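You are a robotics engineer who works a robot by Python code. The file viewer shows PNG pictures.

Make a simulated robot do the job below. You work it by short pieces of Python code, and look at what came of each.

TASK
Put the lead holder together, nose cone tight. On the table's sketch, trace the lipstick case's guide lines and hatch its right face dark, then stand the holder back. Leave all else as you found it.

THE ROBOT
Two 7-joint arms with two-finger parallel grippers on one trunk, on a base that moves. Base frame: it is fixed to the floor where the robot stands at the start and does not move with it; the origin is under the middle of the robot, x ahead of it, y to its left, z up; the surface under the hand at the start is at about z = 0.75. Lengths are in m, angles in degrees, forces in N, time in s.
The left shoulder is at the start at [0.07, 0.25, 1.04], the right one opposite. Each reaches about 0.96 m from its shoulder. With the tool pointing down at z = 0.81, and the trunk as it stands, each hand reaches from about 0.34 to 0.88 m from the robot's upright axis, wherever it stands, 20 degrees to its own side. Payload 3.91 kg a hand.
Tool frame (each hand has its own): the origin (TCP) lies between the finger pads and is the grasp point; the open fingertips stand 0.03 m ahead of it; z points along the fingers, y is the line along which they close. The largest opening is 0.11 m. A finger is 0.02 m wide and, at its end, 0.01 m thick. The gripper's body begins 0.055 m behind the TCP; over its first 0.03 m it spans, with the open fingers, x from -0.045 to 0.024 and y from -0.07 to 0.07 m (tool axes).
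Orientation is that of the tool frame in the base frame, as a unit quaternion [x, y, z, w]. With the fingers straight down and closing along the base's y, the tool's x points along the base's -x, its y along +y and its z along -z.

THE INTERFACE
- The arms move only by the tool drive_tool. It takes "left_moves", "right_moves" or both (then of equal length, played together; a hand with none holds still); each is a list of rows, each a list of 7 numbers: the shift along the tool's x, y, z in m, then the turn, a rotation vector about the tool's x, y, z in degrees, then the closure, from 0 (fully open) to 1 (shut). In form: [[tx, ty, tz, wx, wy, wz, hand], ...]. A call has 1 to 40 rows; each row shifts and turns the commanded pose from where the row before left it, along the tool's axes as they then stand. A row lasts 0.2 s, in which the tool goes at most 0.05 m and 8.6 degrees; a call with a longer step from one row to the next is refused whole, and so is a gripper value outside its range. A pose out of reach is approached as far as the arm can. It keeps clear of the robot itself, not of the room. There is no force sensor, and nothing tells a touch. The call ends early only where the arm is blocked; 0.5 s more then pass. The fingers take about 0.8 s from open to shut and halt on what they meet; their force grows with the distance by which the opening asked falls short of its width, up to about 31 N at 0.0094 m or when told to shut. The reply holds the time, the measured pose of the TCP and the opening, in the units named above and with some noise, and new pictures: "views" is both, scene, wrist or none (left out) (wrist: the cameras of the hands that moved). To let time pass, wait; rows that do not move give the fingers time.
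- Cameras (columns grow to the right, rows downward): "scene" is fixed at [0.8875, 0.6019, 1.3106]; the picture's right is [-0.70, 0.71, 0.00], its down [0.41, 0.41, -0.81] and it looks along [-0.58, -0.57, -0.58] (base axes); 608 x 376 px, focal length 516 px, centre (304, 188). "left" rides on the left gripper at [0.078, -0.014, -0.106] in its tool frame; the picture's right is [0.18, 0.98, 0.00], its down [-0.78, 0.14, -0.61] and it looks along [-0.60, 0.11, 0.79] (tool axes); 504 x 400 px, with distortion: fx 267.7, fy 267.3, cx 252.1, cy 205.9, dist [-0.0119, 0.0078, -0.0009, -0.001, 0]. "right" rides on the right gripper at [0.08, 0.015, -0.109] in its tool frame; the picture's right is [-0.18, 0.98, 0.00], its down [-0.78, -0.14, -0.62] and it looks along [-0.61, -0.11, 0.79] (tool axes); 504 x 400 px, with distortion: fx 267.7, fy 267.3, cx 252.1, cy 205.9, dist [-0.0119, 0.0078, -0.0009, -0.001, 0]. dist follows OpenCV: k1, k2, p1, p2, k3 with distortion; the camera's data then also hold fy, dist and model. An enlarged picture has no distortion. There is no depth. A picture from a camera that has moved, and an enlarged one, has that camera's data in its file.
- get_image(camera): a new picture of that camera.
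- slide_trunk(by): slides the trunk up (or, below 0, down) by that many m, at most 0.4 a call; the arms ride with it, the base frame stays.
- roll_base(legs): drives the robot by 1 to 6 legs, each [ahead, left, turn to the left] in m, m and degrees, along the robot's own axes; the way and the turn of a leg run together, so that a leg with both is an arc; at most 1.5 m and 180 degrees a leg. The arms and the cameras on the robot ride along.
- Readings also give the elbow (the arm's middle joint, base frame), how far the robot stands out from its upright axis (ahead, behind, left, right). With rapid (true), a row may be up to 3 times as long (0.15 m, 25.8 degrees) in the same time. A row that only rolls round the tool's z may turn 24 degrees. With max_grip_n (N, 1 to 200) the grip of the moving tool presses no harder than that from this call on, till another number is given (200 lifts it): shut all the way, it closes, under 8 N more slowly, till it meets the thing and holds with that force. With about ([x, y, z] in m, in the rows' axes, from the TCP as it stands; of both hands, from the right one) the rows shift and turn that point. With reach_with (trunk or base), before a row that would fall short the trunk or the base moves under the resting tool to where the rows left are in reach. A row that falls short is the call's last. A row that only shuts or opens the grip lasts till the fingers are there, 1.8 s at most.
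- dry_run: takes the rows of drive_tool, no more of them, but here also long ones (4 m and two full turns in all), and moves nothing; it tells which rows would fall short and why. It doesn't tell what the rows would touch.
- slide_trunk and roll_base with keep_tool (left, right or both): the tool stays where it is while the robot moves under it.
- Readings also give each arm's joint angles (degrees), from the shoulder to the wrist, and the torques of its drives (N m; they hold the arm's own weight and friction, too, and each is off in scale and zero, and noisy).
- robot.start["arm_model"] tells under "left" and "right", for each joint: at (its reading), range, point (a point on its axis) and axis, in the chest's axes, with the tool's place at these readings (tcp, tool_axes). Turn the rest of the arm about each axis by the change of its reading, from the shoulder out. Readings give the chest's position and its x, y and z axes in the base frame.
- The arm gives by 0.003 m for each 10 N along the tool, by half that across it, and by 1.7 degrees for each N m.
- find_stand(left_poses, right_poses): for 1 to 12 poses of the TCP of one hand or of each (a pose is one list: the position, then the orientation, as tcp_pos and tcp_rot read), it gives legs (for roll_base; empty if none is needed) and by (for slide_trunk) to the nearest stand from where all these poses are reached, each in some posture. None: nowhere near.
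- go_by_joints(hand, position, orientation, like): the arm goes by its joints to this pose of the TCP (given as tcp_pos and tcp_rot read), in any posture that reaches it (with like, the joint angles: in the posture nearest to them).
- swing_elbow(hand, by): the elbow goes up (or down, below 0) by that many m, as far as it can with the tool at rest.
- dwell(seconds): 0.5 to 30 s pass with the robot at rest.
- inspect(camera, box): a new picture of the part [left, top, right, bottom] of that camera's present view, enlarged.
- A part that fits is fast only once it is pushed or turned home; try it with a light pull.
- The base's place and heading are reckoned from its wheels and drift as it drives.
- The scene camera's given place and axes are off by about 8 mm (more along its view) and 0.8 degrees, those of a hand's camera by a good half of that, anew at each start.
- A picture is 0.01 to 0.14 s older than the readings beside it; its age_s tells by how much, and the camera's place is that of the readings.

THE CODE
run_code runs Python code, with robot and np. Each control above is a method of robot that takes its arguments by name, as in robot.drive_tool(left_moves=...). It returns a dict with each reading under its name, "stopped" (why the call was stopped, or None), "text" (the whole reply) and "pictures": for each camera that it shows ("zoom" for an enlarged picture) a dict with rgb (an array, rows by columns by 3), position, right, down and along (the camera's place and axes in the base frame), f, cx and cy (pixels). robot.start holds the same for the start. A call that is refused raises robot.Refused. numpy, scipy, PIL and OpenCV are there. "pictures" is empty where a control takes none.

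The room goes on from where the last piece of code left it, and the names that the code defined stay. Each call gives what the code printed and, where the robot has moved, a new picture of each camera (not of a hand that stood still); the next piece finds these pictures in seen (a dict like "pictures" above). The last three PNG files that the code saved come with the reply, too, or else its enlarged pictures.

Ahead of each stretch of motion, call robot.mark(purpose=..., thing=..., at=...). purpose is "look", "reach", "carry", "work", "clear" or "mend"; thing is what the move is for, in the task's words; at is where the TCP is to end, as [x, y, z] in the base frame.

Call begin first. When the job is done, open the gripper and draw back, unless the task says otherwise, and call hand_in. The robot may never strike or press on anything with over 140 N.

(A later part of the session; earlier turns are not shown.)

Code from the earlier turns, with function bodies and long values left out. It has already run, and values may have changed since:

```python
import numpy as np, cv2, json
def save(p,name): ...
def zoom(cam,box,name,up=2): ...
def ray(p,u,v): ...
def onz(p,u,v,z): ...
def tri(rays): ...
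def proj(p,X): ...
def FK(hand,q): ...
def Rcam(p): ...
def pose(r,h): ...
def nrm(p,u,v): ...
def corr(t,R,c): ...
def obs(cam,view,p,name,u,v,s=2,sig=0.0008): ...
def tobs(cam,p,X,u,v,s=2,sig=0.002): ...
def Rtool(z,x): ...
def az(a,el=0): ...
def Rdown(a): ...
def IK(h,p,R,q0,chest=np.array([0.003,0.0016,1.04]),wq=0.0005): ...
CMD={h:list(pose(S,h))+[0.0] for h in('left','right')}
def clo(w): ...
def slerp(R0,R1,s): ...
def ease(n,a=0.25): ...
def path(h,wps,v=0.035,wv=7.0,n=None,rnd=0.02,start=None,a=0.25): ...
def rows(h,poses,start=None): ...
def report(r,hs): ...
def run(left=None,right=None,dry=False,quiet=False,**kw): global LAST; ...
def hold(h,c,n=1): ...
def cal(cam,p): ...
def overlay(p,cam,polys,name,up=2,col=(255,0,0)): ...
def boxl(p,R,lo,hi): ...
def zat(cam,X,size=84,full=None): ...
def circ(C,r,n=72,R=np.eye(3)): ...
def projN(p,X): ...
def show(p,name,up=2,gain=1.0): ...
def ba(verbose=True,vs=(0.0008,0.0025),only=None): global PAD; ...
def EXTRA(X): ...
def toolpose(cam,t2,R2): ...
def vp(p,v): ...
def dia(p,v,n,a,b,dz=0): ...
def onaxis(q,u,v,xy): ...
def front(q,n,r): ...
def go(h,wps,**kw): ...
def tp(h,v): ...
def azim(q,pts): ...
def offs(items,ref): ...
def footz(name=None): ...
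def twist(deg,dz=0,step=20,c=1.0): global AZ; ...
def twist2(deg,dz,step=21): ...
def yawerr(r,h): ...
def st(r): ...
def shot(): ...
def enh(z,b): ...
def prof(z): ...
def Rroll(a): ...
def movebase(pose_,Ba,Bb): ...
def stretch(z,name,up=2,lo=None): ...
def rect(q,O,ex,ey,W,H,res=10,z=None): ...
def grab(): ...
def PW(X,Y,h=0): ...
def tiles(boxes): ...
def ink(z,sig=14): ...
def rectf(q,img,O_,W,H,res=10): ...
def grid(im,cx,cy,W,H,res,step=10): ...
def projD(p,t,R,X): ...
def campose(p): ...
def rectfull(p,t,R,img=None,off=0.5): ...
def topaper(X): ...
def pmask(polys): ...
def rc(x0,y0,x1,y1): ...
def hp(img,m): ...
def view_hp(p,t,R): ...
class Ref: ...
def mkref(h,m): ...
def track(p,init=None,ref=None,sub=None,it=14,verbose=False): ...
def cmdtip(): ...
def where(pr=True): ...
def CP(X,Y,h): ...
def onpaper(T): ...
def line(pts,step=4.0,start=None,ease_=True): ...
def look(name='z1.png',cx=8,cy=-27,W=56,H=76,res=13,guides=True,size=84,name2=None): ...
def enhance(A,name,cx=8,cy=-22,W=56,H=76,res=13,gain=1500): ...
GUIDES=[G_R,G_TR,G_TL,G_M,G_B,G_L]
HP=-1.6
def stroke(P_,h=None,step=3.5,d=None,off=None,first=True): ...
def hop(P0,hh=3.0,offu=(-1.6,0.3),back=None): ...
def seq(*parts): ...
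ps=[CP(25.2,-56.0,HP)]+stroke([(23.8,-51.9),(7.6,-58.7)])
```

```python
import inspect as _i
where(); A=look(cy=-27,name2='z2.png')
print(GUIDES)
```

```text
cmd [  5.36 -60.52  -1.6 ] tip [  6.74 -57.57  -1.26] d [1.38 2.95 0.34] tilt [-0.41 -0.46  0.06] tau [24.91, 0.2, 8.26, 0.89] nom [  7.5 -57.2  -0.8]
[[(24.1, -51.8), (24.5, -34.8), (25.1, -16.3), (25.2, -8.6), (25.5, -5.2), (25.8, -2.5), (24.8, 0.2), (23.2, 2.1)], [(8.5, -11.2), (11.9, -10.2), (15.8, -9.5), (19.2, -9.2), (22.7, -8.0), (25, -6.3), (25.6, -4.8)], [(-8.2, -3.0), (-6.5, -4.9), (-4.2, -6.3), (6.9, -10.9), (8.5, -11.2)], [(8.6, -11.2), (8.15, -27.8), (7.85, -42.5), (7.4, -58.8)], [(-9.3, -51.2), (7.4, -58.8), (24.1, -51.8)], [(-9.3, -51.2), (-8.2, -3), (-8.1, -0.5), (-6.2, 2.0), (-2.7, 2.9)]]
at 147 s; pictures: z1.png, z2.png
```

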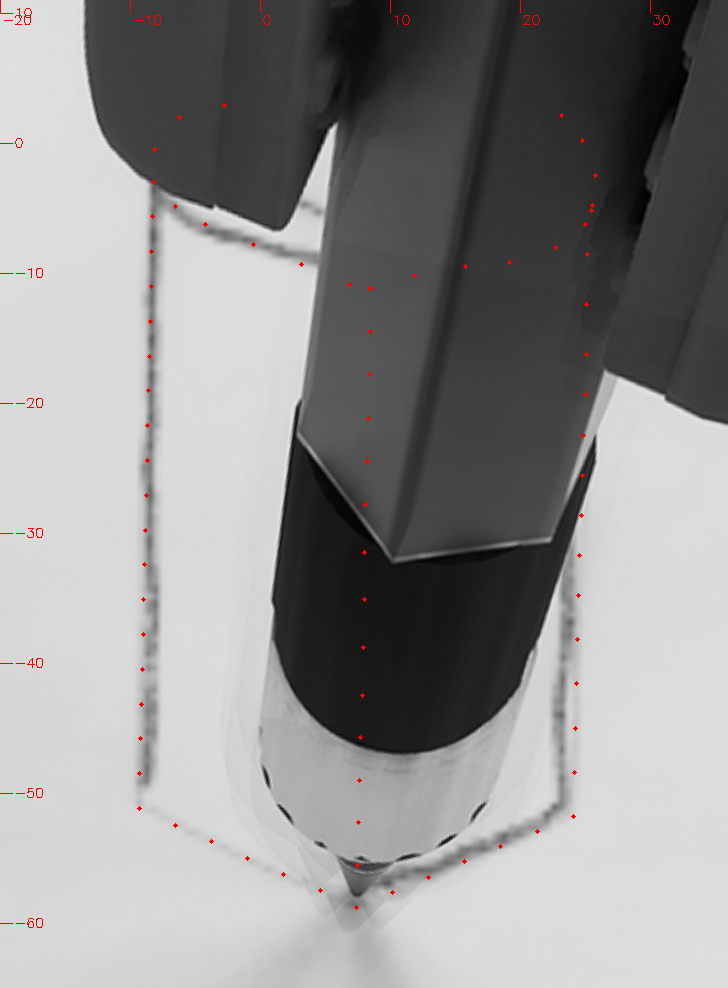

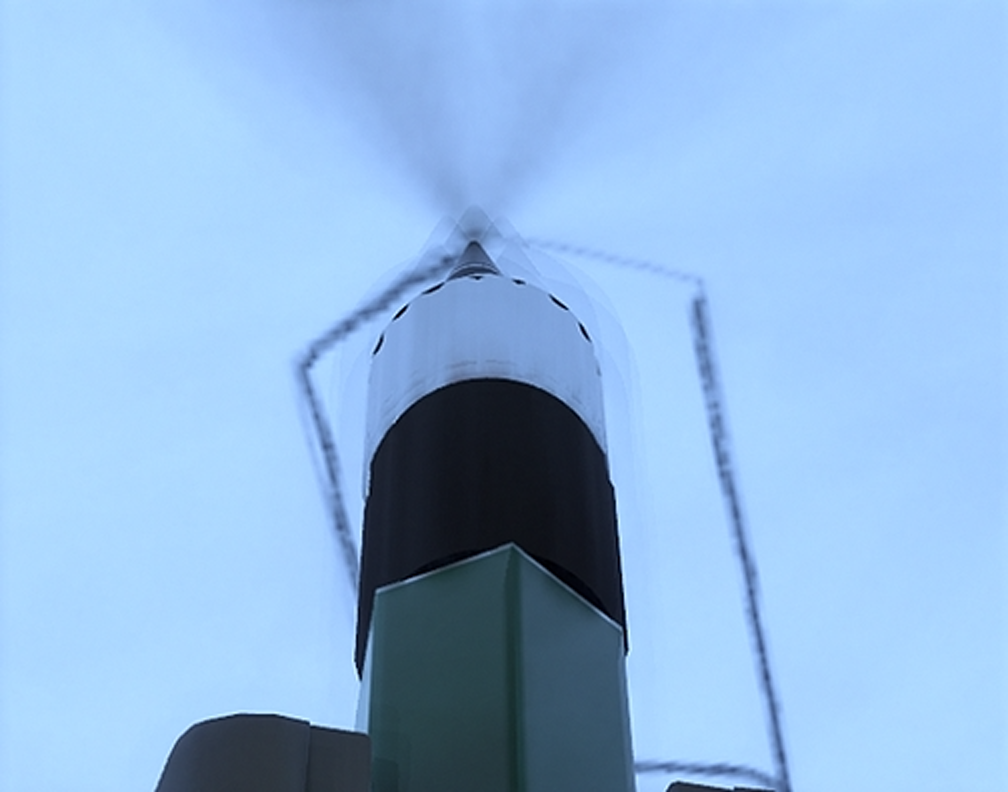

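```python
robot.mark(purpose='work',thing="lipstick case's guide lines",at=[float(x) for x in CP(-8.6,-45,HP)[0]])
T=np.array([-16.7,7.6]);T/=np.linalg.norm(T)
off=np.array([-0.9,1.0])
c0=np.array([7.4,-58.8])+3.5*T-off; c1=np.array([-9.3,-51.2])+3.5*T-off
pts=[(3.2,-58.5,HP)]+[(*(c0+(c1-c0)*s),HP) for s in (0.3,0.5,0.7,0.88,1.0)]
print(np.round(pts,1))
r=run(left=[CP(*p) for p in pts],quiet=True)
where(); A=look(cy=-35,name2='z2.png')
```

```text
[[  3.2 -58.5  -1.6]
 [  0.1 -56.1  -1.6]
 [ -3.2 -54.6  -1.6]
 [ -6.6 -53.   -1.6]
 [ -9.6 -51.7  -1.6]
 [-11.6 -50.8  -1.6]]
cmd [-11.59 -50.75  -1.6 ] tip [-10.2  -50.42  -1.27] d [1.38 0.33 0.33] tilt [-0.57  0.   -0.04] tau [24.36, 0.13, 7.5, -0.43] nom [-10.3 -50.8  -0.3]
at 148 s; pictures: scene, left, z1.png, z2.png
```

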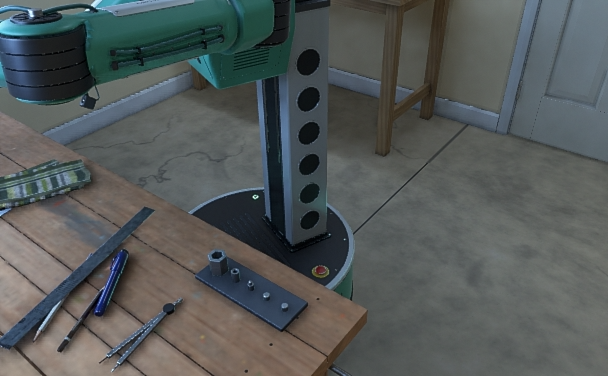

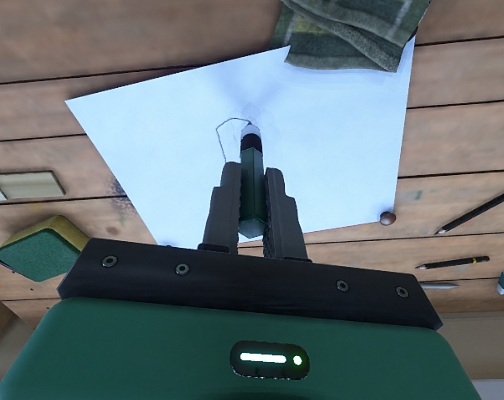

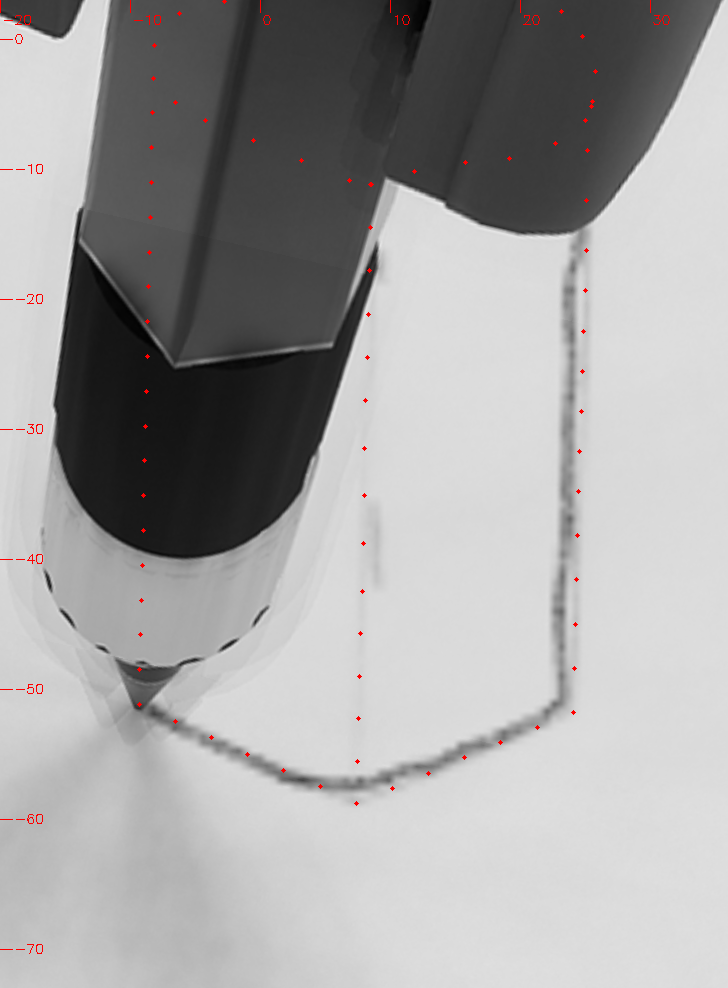

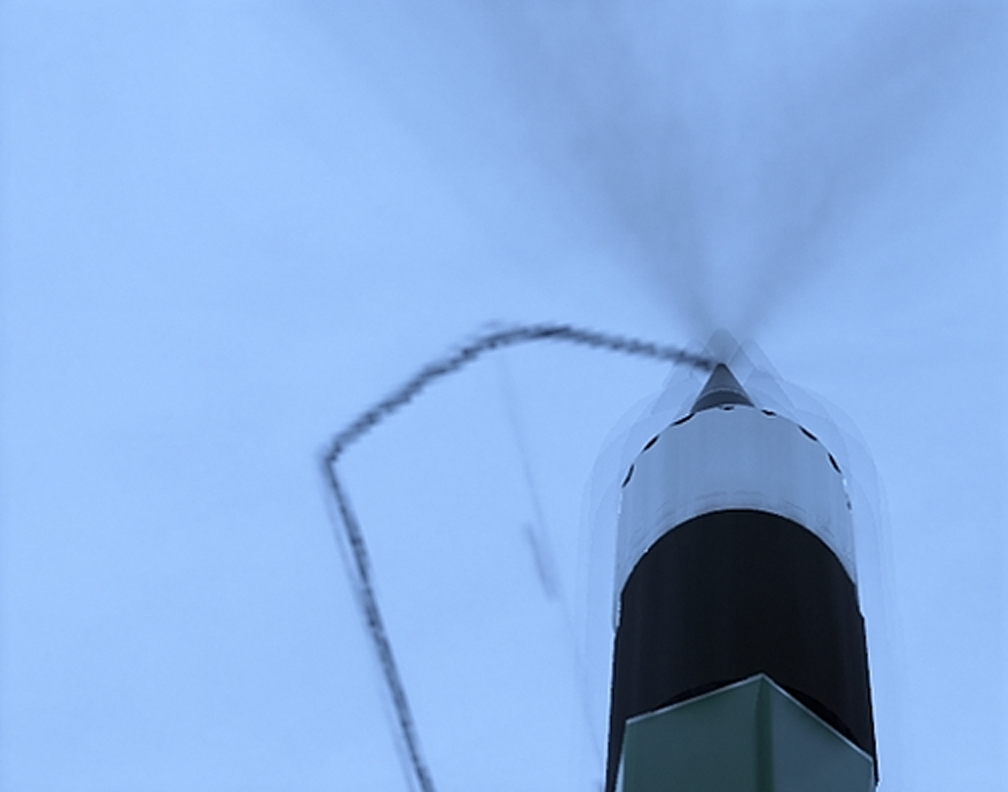

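```python
robot.mark(purpose='work',thing="lipstick case's guide lines",at=[float(x) for x in CP(9,-59,1)[0]])
pts=[(-9.0,-47.8,HP),(-8.5,-44.0,HP),(-8.3,-44.5,0.5),(-8.0,-45,3),(0.5,-52.5,3),(9.0,-59.8,3),(9.0,-59.8,1.2)]
r=run(left=[CP(*p) for p in pts],quiet=True)
where(); A=look(cy=-35,name2='z2.png')
```

```text
cmd [  9.  -59.8   1.2] tip [  7.83 -56.94  -0.65] d [-1.17  2.86 -1.85] tilt [0.03 0.07 0.03] tau [27.8, -0.34, 10.47, -0.91] nom [  8.  -58.3   0.2]
at 150 s; pictures: scene, right, left, z1.png, z2.png
```

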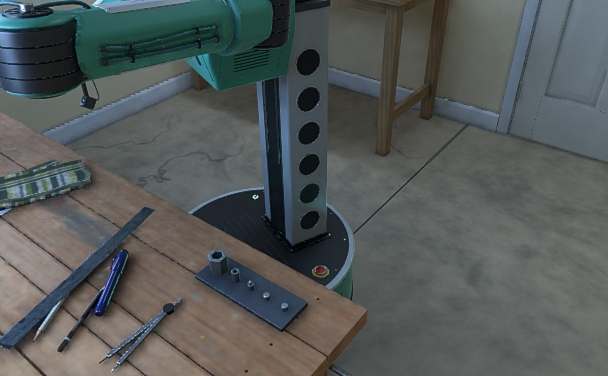

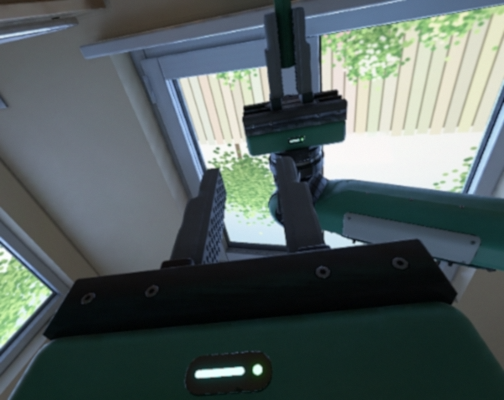

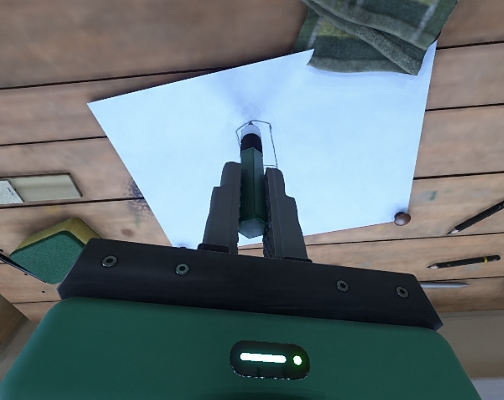

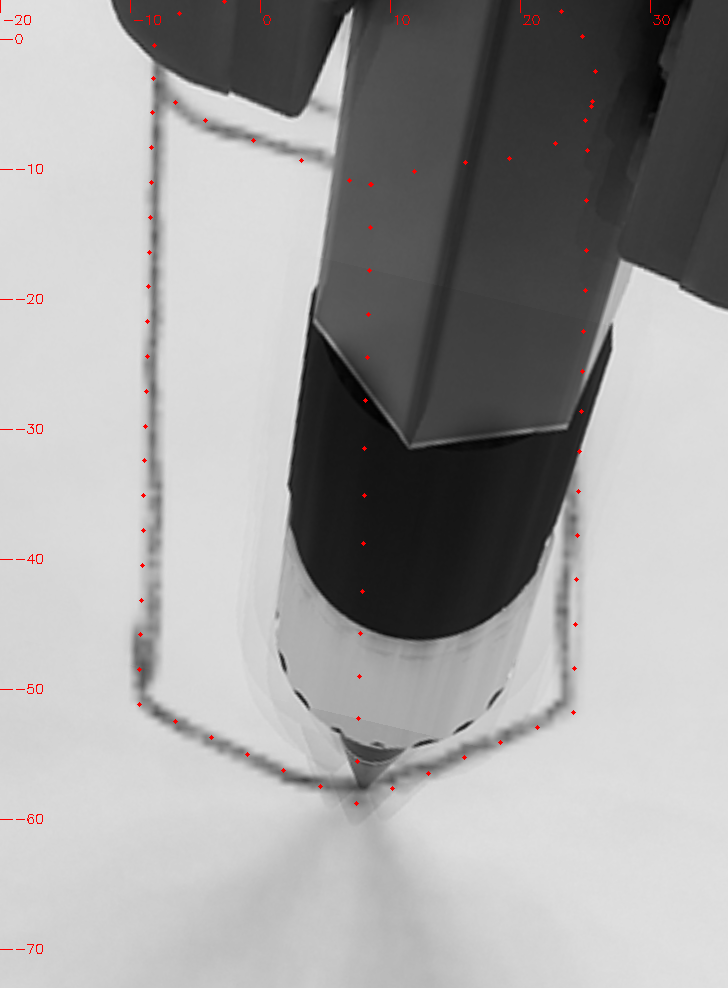

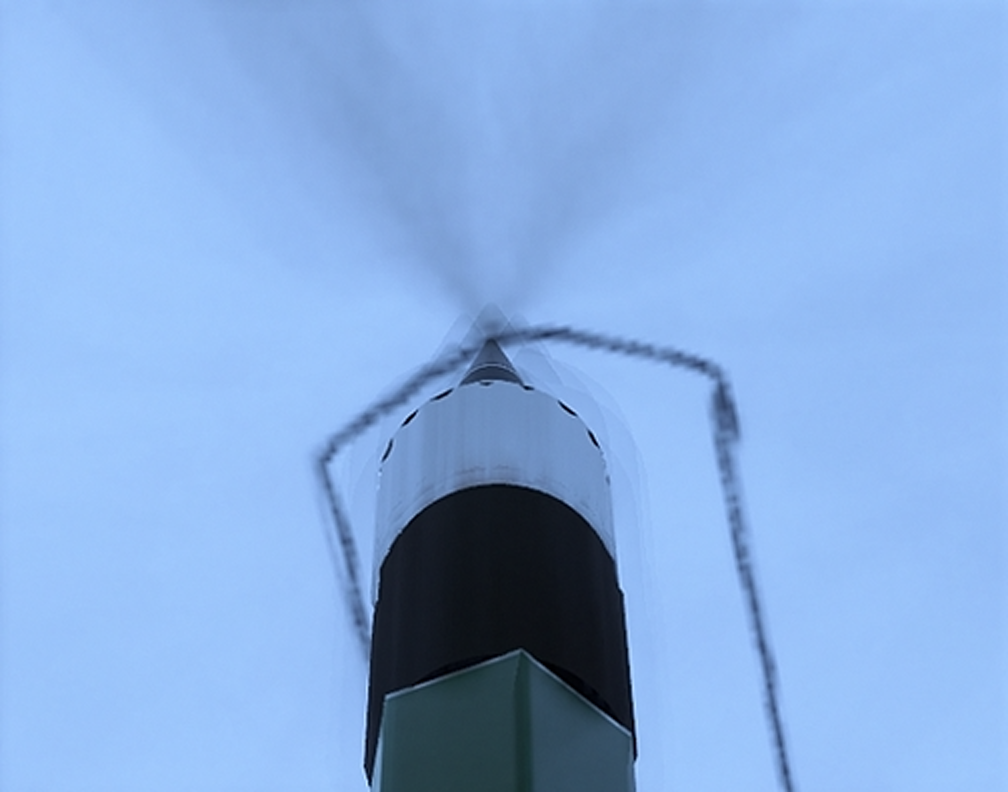

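```python
robot.mark(purpose='work',thing="lipstick case's guide lines",at=[float(x) for x in CP(9.2,-7.8,HP)[0]])
def xm(y): return np.interp(y,[-58.8,-42.5,-27.8,-11.2],[7.4,7.9,8.25,8.65])
pts=[(8.3,-61.2,-0.4),(8.0,-60.5,HP)]+[(xm(y)+0.65,y+3.4,HP) for y in np.linspace(-58.8,-11.2,14)]
r=run(left=[CP(*p) for p in pts],quiet=True)
where(); A=look(cy=-30,name2='z2.png')
```

```text
cmd [ 9.3 -7.8 -1.6] tip [ 7.93 -8.68 -1.24] d [-1.37 -0.88  0.36] tilt [-0.16  0.47 -0.01] tau [26.19, -0.08, 7.48, -0.56] nom [ 8.  -8.5 -0.7]
at 154 s; pictures: scene, right, left, z1.png, z2.png
```

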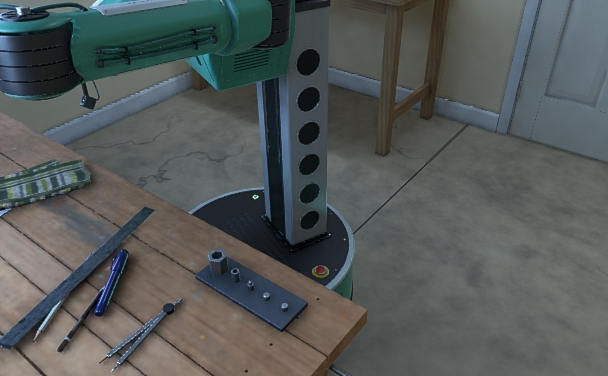

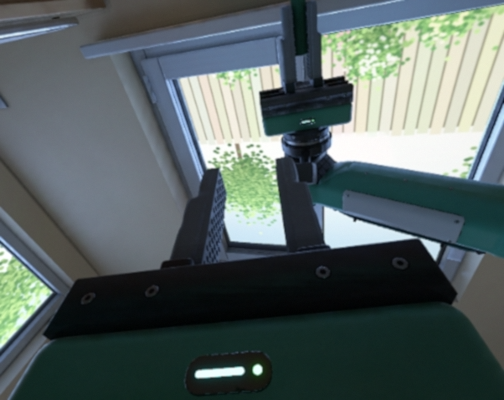

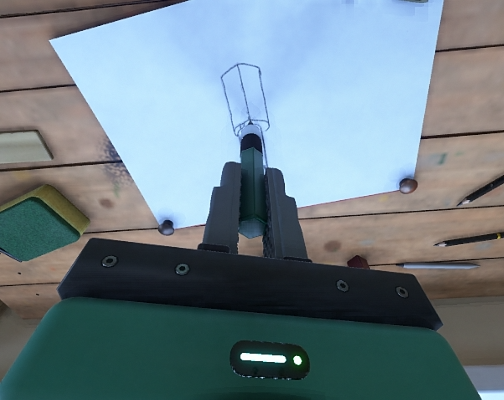

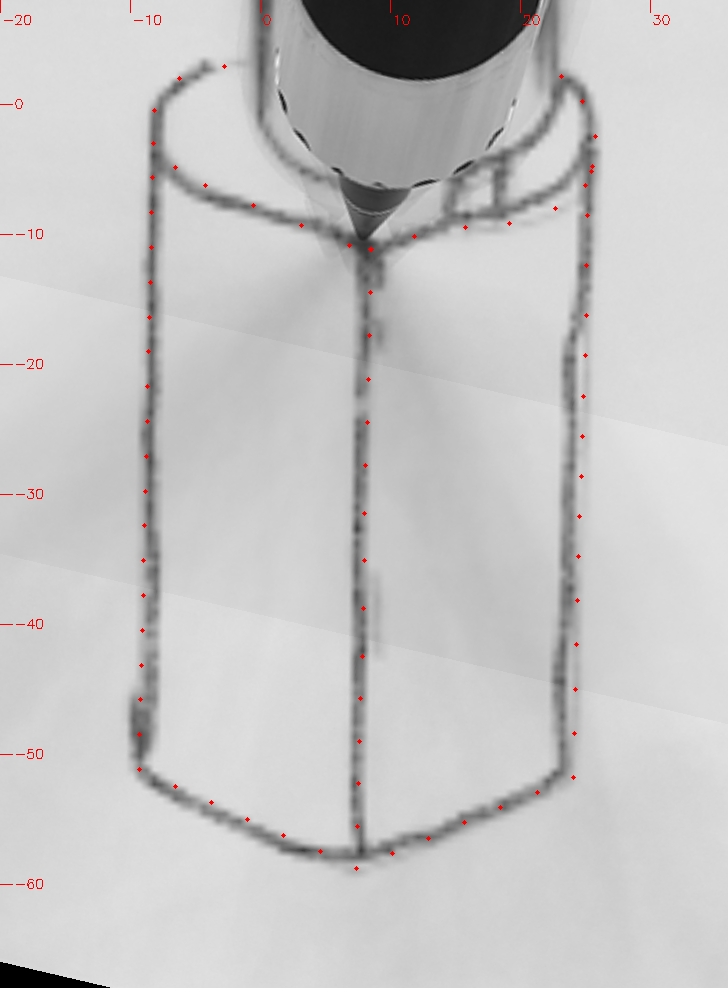

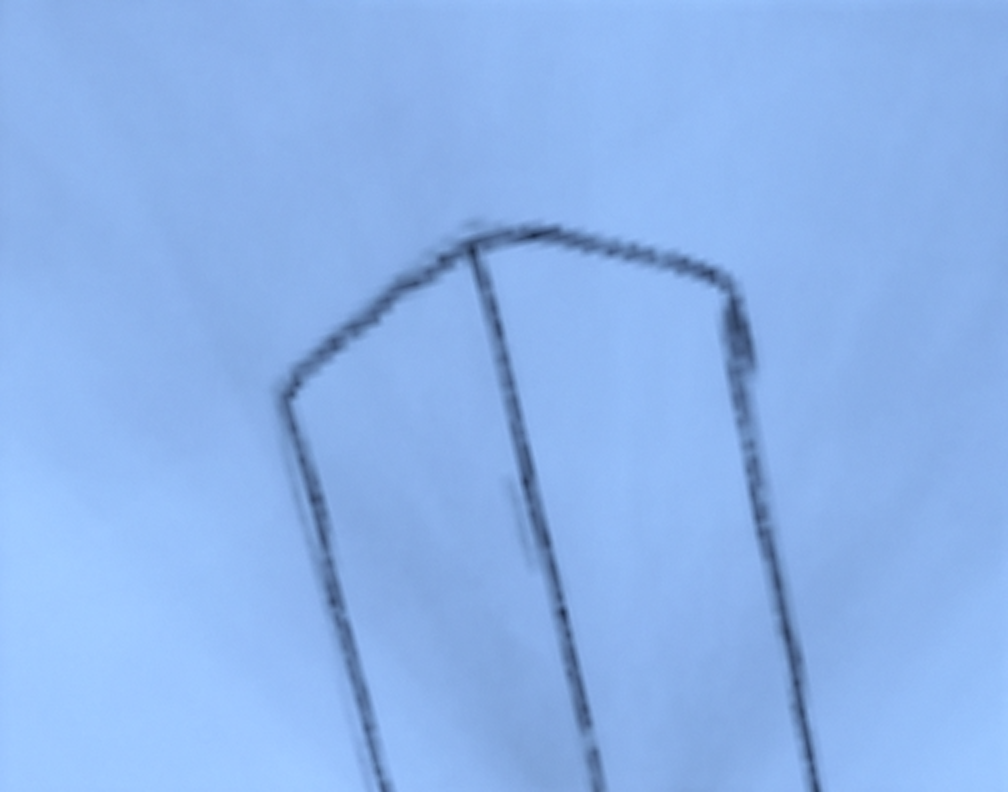

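```python
def ytop(x): return np.interp(x,[8.5,11.9,15.8,19.2,22.7,25],[-11.2,-10.2,-9.5,-9.2,-8.0,-6.3])
def ybot(x): return np.interp(x,[7.4,24.1],[-58.8,-51.8])
HS=dict(up=1.05,dn=1.5,lt=2.8,lb=3.6,ins=0.5,n=8)
def hatch(us,h=None,down=True):
    """us: distances of the strokes from the middle guide; alternate down/up"""
    h=HP if h is None else h; out=[]
    for u in us:
        yt=ytop(xm(-10)+u)-HS['ins']; yb=ybot(xm(-57)+u)+HS['ins']
        y1=(yb-HS['lb']) if down else (yt+HS['lt']); y0=out[-1][1] if out else cmdtip()[1]
        n=HS['n']
        for k in range(1,n+1):
            y=y0+(y1-y0)*(1-np.cos(np.pi*k/n))/2
            out.append((xm(y+(3 if down else -3))+u+(HS['dn'] if down else HS['up']),y,h))
        down=not down
    return out
pts=hatch([0.3,0.9,1.5,2.1])
print(np.round(pts,1))
robot.mark(purpose='work',thing="lipstick case's right face",at=[float(x) for x in CP(*pts[-1])[0]])
r=run(left=[CP(*p) for p in pts],quiet=True)
where(); A=look(cy=-30,name2='z2.png')
```

```text
[[ 10.5  -9.9  -1.6]
 [ 10.4 -15.7  -1.6]
 [ 10.2 -24.5  -1.6]
 [ 10.  -34.8  -1.6]
 [  9.7 -45.1  -1.6]
 [  9.4 -53.9  -1.6]
 [  9.3 -59.7  -1.6]
 [  9.2 -61.8  -1.6]
 [  9.4 -59.7  -1.6]
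 [  9.4 -54.   -1.6]
 [  9.7 -45.3  -1.6]
 [ 10.  -35.2  -1.6]
 [ 10.2 -25.   -1.6]
 [ 10.4 -16.4  -1.6]
 [ 10.5 -10.6  -1.6]
 [ 10.6  -8.6  -1.6]
 [ 11.6 -10.6  -1.6]
 [ 11.6 -16.3  -1.6]
 [ 11.4 -24.8  -1.6]
 [ 11.2 -34.9  -1.6]
 [ 10.9 -45.   -1.6]
 [ 10.7 -53.5  -1.6]
 [ 10.5 -59.2  -1.6]
 [ 10.4 -61.2  -1.6]
 [ 10.6 -59.2  -1.6]
 [ 10.6 -53.5  -1.6]
 [ 10.9 -44.9  -1.6]
 [ 11.2 -34.7  -1.6]
 [ 11.4 -24.6  -1.6]
 [ 11.6 -16.   -1.6]
 [ 11.8 -10.3  -1.6]
 [ 11.8  -8.2  -1.6]]
cmd [11.8  -8.24 -1.6 ] tip [10.26 -9.62 -1.22] d [-1.54 -1.38  0.38] tilt [-0.15  0.51 -0.02] tau [26.88, -0.37, 7.62, -1.14] nom [ 11.3 -10.3  -0.6]
at 160 s; pictures: scene, right, z1.png, z2.png
```

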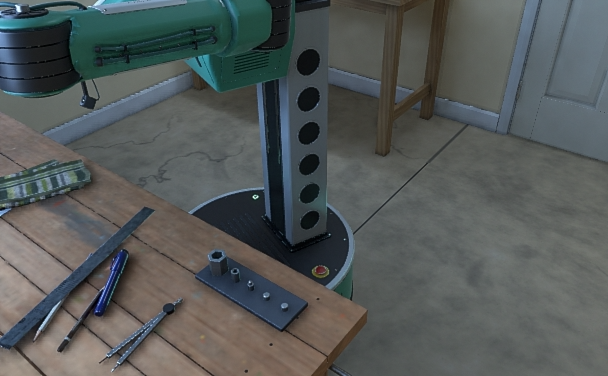

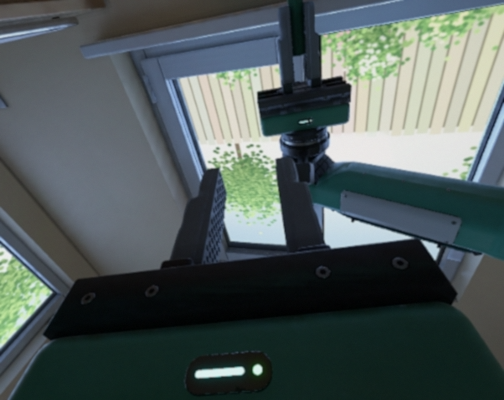

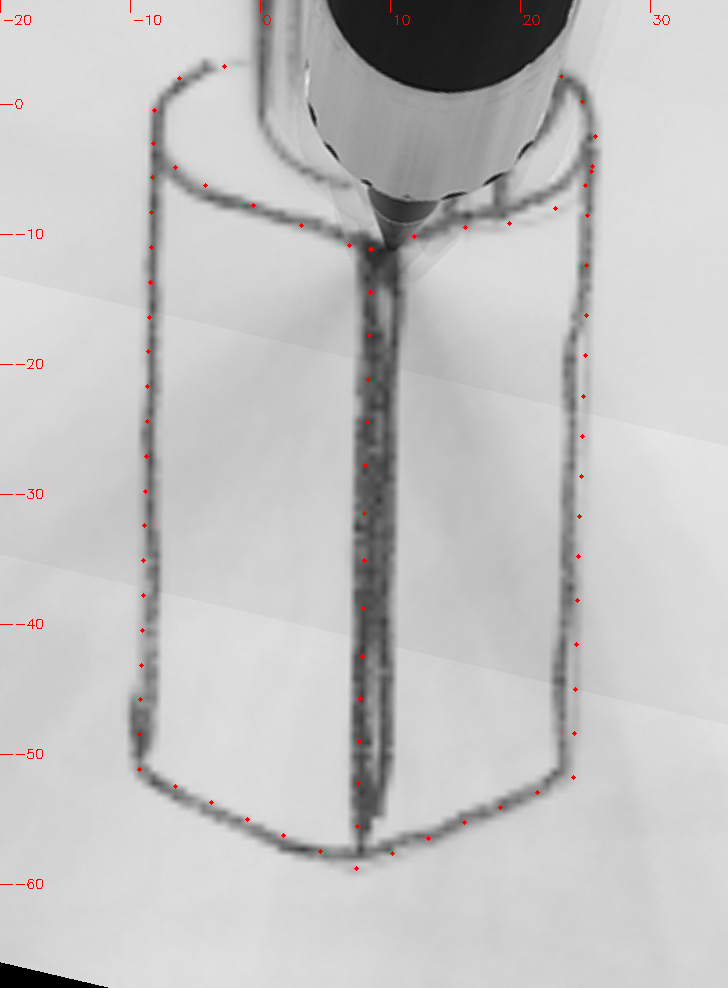

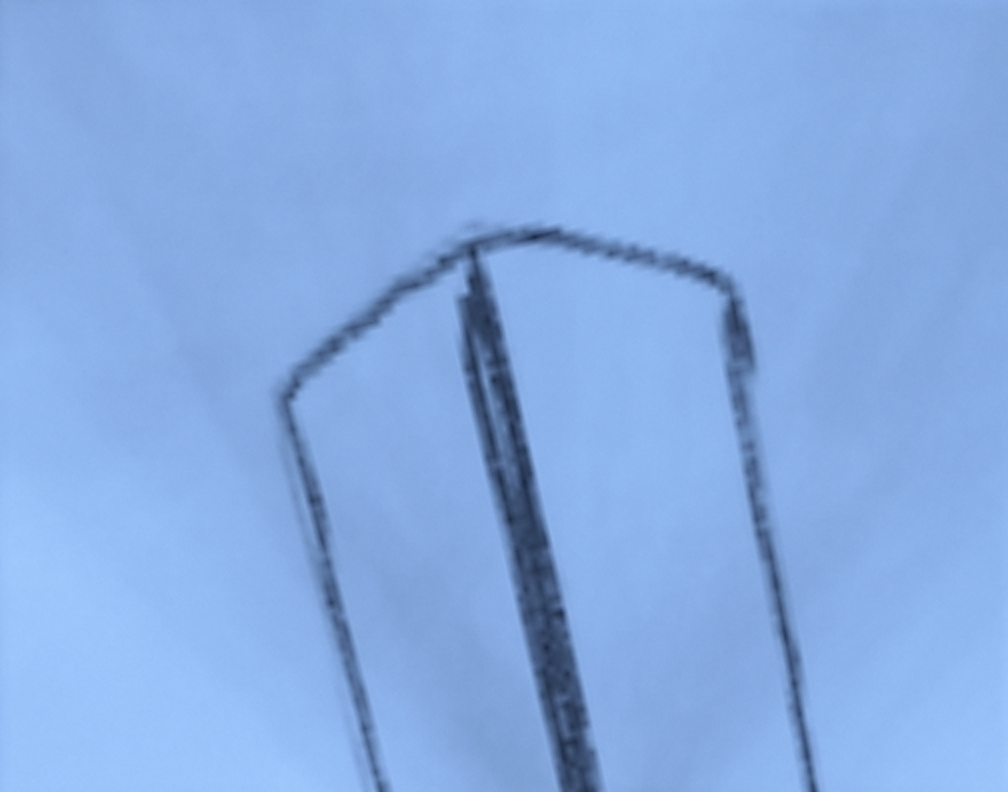

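```python
def tone(A,x0,x1,y0,y1,cx=8,cy=-30,W=56,H=76,res=13):
    sub=A[int((cy+H/2-y1)*res):int((cy+H/2-y0)*res),int((x0-cx+W/2)*res):int((x1-cx+W/2)*res)]
    return sub
print(np.round(tone(A,5,13,-36,-28).mean(0)[::4],2))
HS.update(lb=6.0,lt=3.4)
pts=hatch([1.0,1.5,1.9,2.3,2.7,3.1,3.5,3.9,4.3,4.7])
robot.mark(purpose='work',thing="lipstick case's right face",at=[float(x) for x in CP(*pts[-1])[0]])
r=run(left=[CP(*p) for p in pts],quiet=True)
where(); A=look(cy=-30,name2='z2.png')
print(np.round(tone(A,5,15,-36,-28).mean(0)[::4],2))
```

```text
[0.95 0.95 0.95 0.94 0.94 0.93 0.9  0.7  0.49 0.45 0.42 0.38 0.38 0.4  0.41 0.41 0.48 0.58 0.8  0.92 0.92 0.92 0.91 0.91 0.91 0.9 ]
cmd [14.4  -7.04 -1.6 ] tip [12.47 -9.69 -1.3 ] d [-1.93 -2.65  0.3 ] tilt [-0.32  0.76 -0.07] tau [25.76, 1.12, 7.52, -1.54] nom [ 13.3 -10.1  -1.4]
[0.94 0.94 0.94 0.95 0.95 0.94 0.93 0.74 0.51 0.47 0.43 0.36 0.3  0.26 0.25 0.26 0.3  0.33 0.32 0.32 0.35 0.39 0.43 0.43 0.42 0.6  0.78 0.88 0.93 0.92 0.92
 0.92 0.91]
at 177 s; pictures: scene, z1.png, z2.png
```

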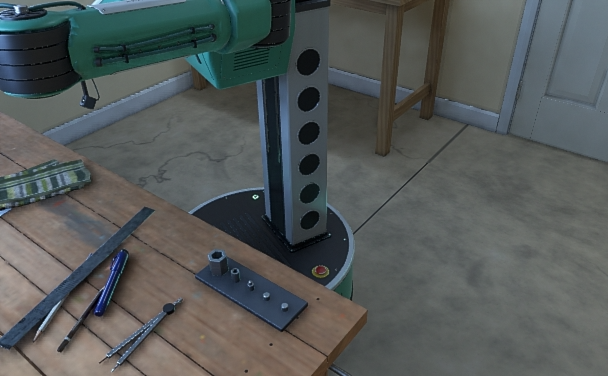

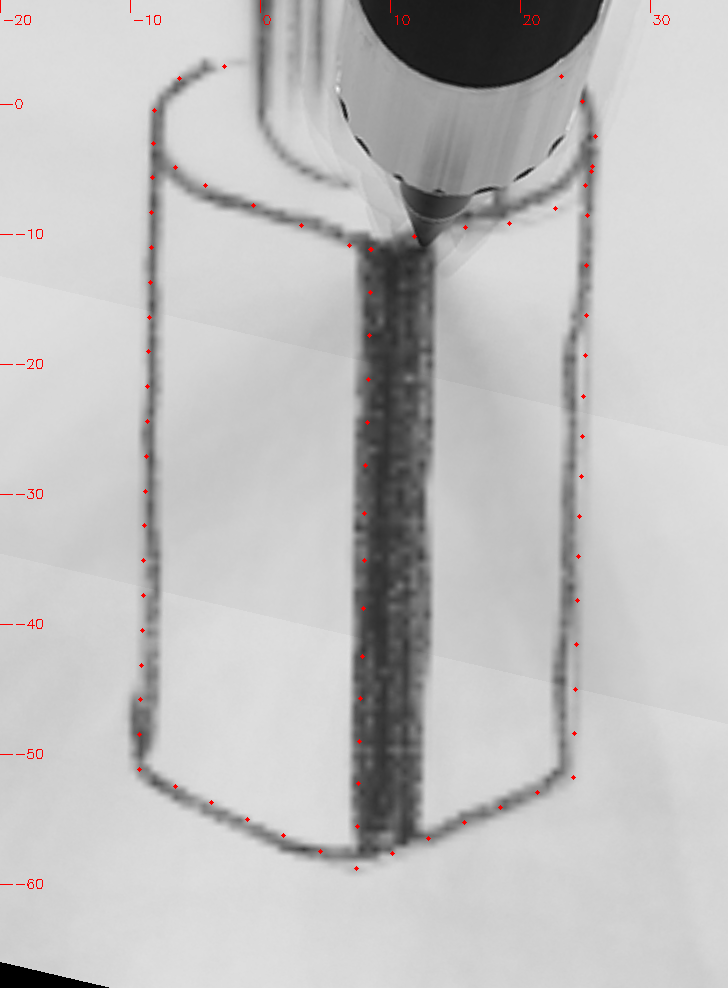

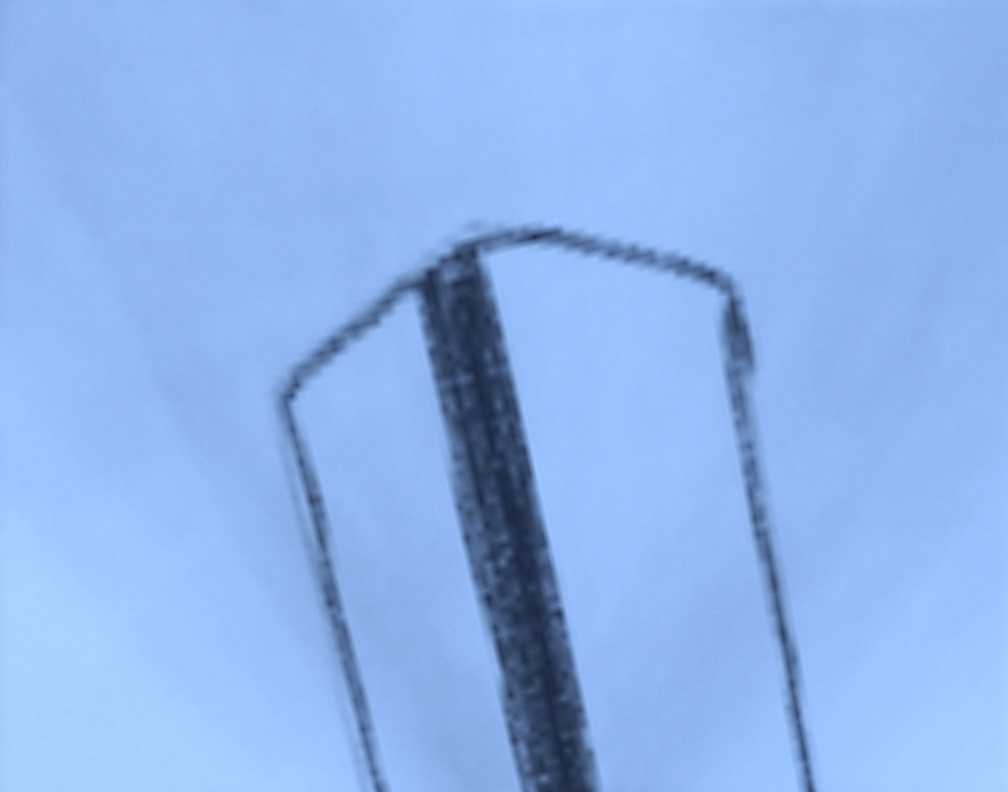

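```python
HS.update(lb=6.1,lt=4.4)
pts=hatch(4.95+0.36*np.arange(16))
robot.mark(purpose='work',thing="lipstick case's right face",at=[float(x) for x in CP(*pts[-1])[0]])
r=run(left=[CP(*p) for p in pts],quiet=True)
where(); A=look(cy=-30,name2='z2.png')
print(np.round(tone(A,5,21,-36,-28).mean(0)[::4],2))
```

```text
cmd [20.05 -5.32 -1.6 ] tip [20.6  -7.43 -1.56] d [ 0.55 -2.12  0.04] tilt [-0.13  0.75 -0.03] tau [25.9, 0.91, 7.0, -0.89] nom [20.  -7.3 -1.2]
[0.94 0.94 0.94 0.95 0.95 0.94 0.93 0.81 0.57 0.48 0.46 0.38 0.31 0.28 0.26 0.26 0.29 0.34 0.34 0.34 0.36 0.38 0.39 0.38 0.35 0.38 0.45 0.5  0.54 0.5  0.47
 0.41 0.41 0.47 0.52 0.57 0.44 0.31 0.34 0.37 0.41 0.45 0.48 0.46 0.43 0.35 0.3  0.38 0.54 0.82 0.91 0.94]
at 204 s; pictures: scene, right, left, z1.png, z2.png
```

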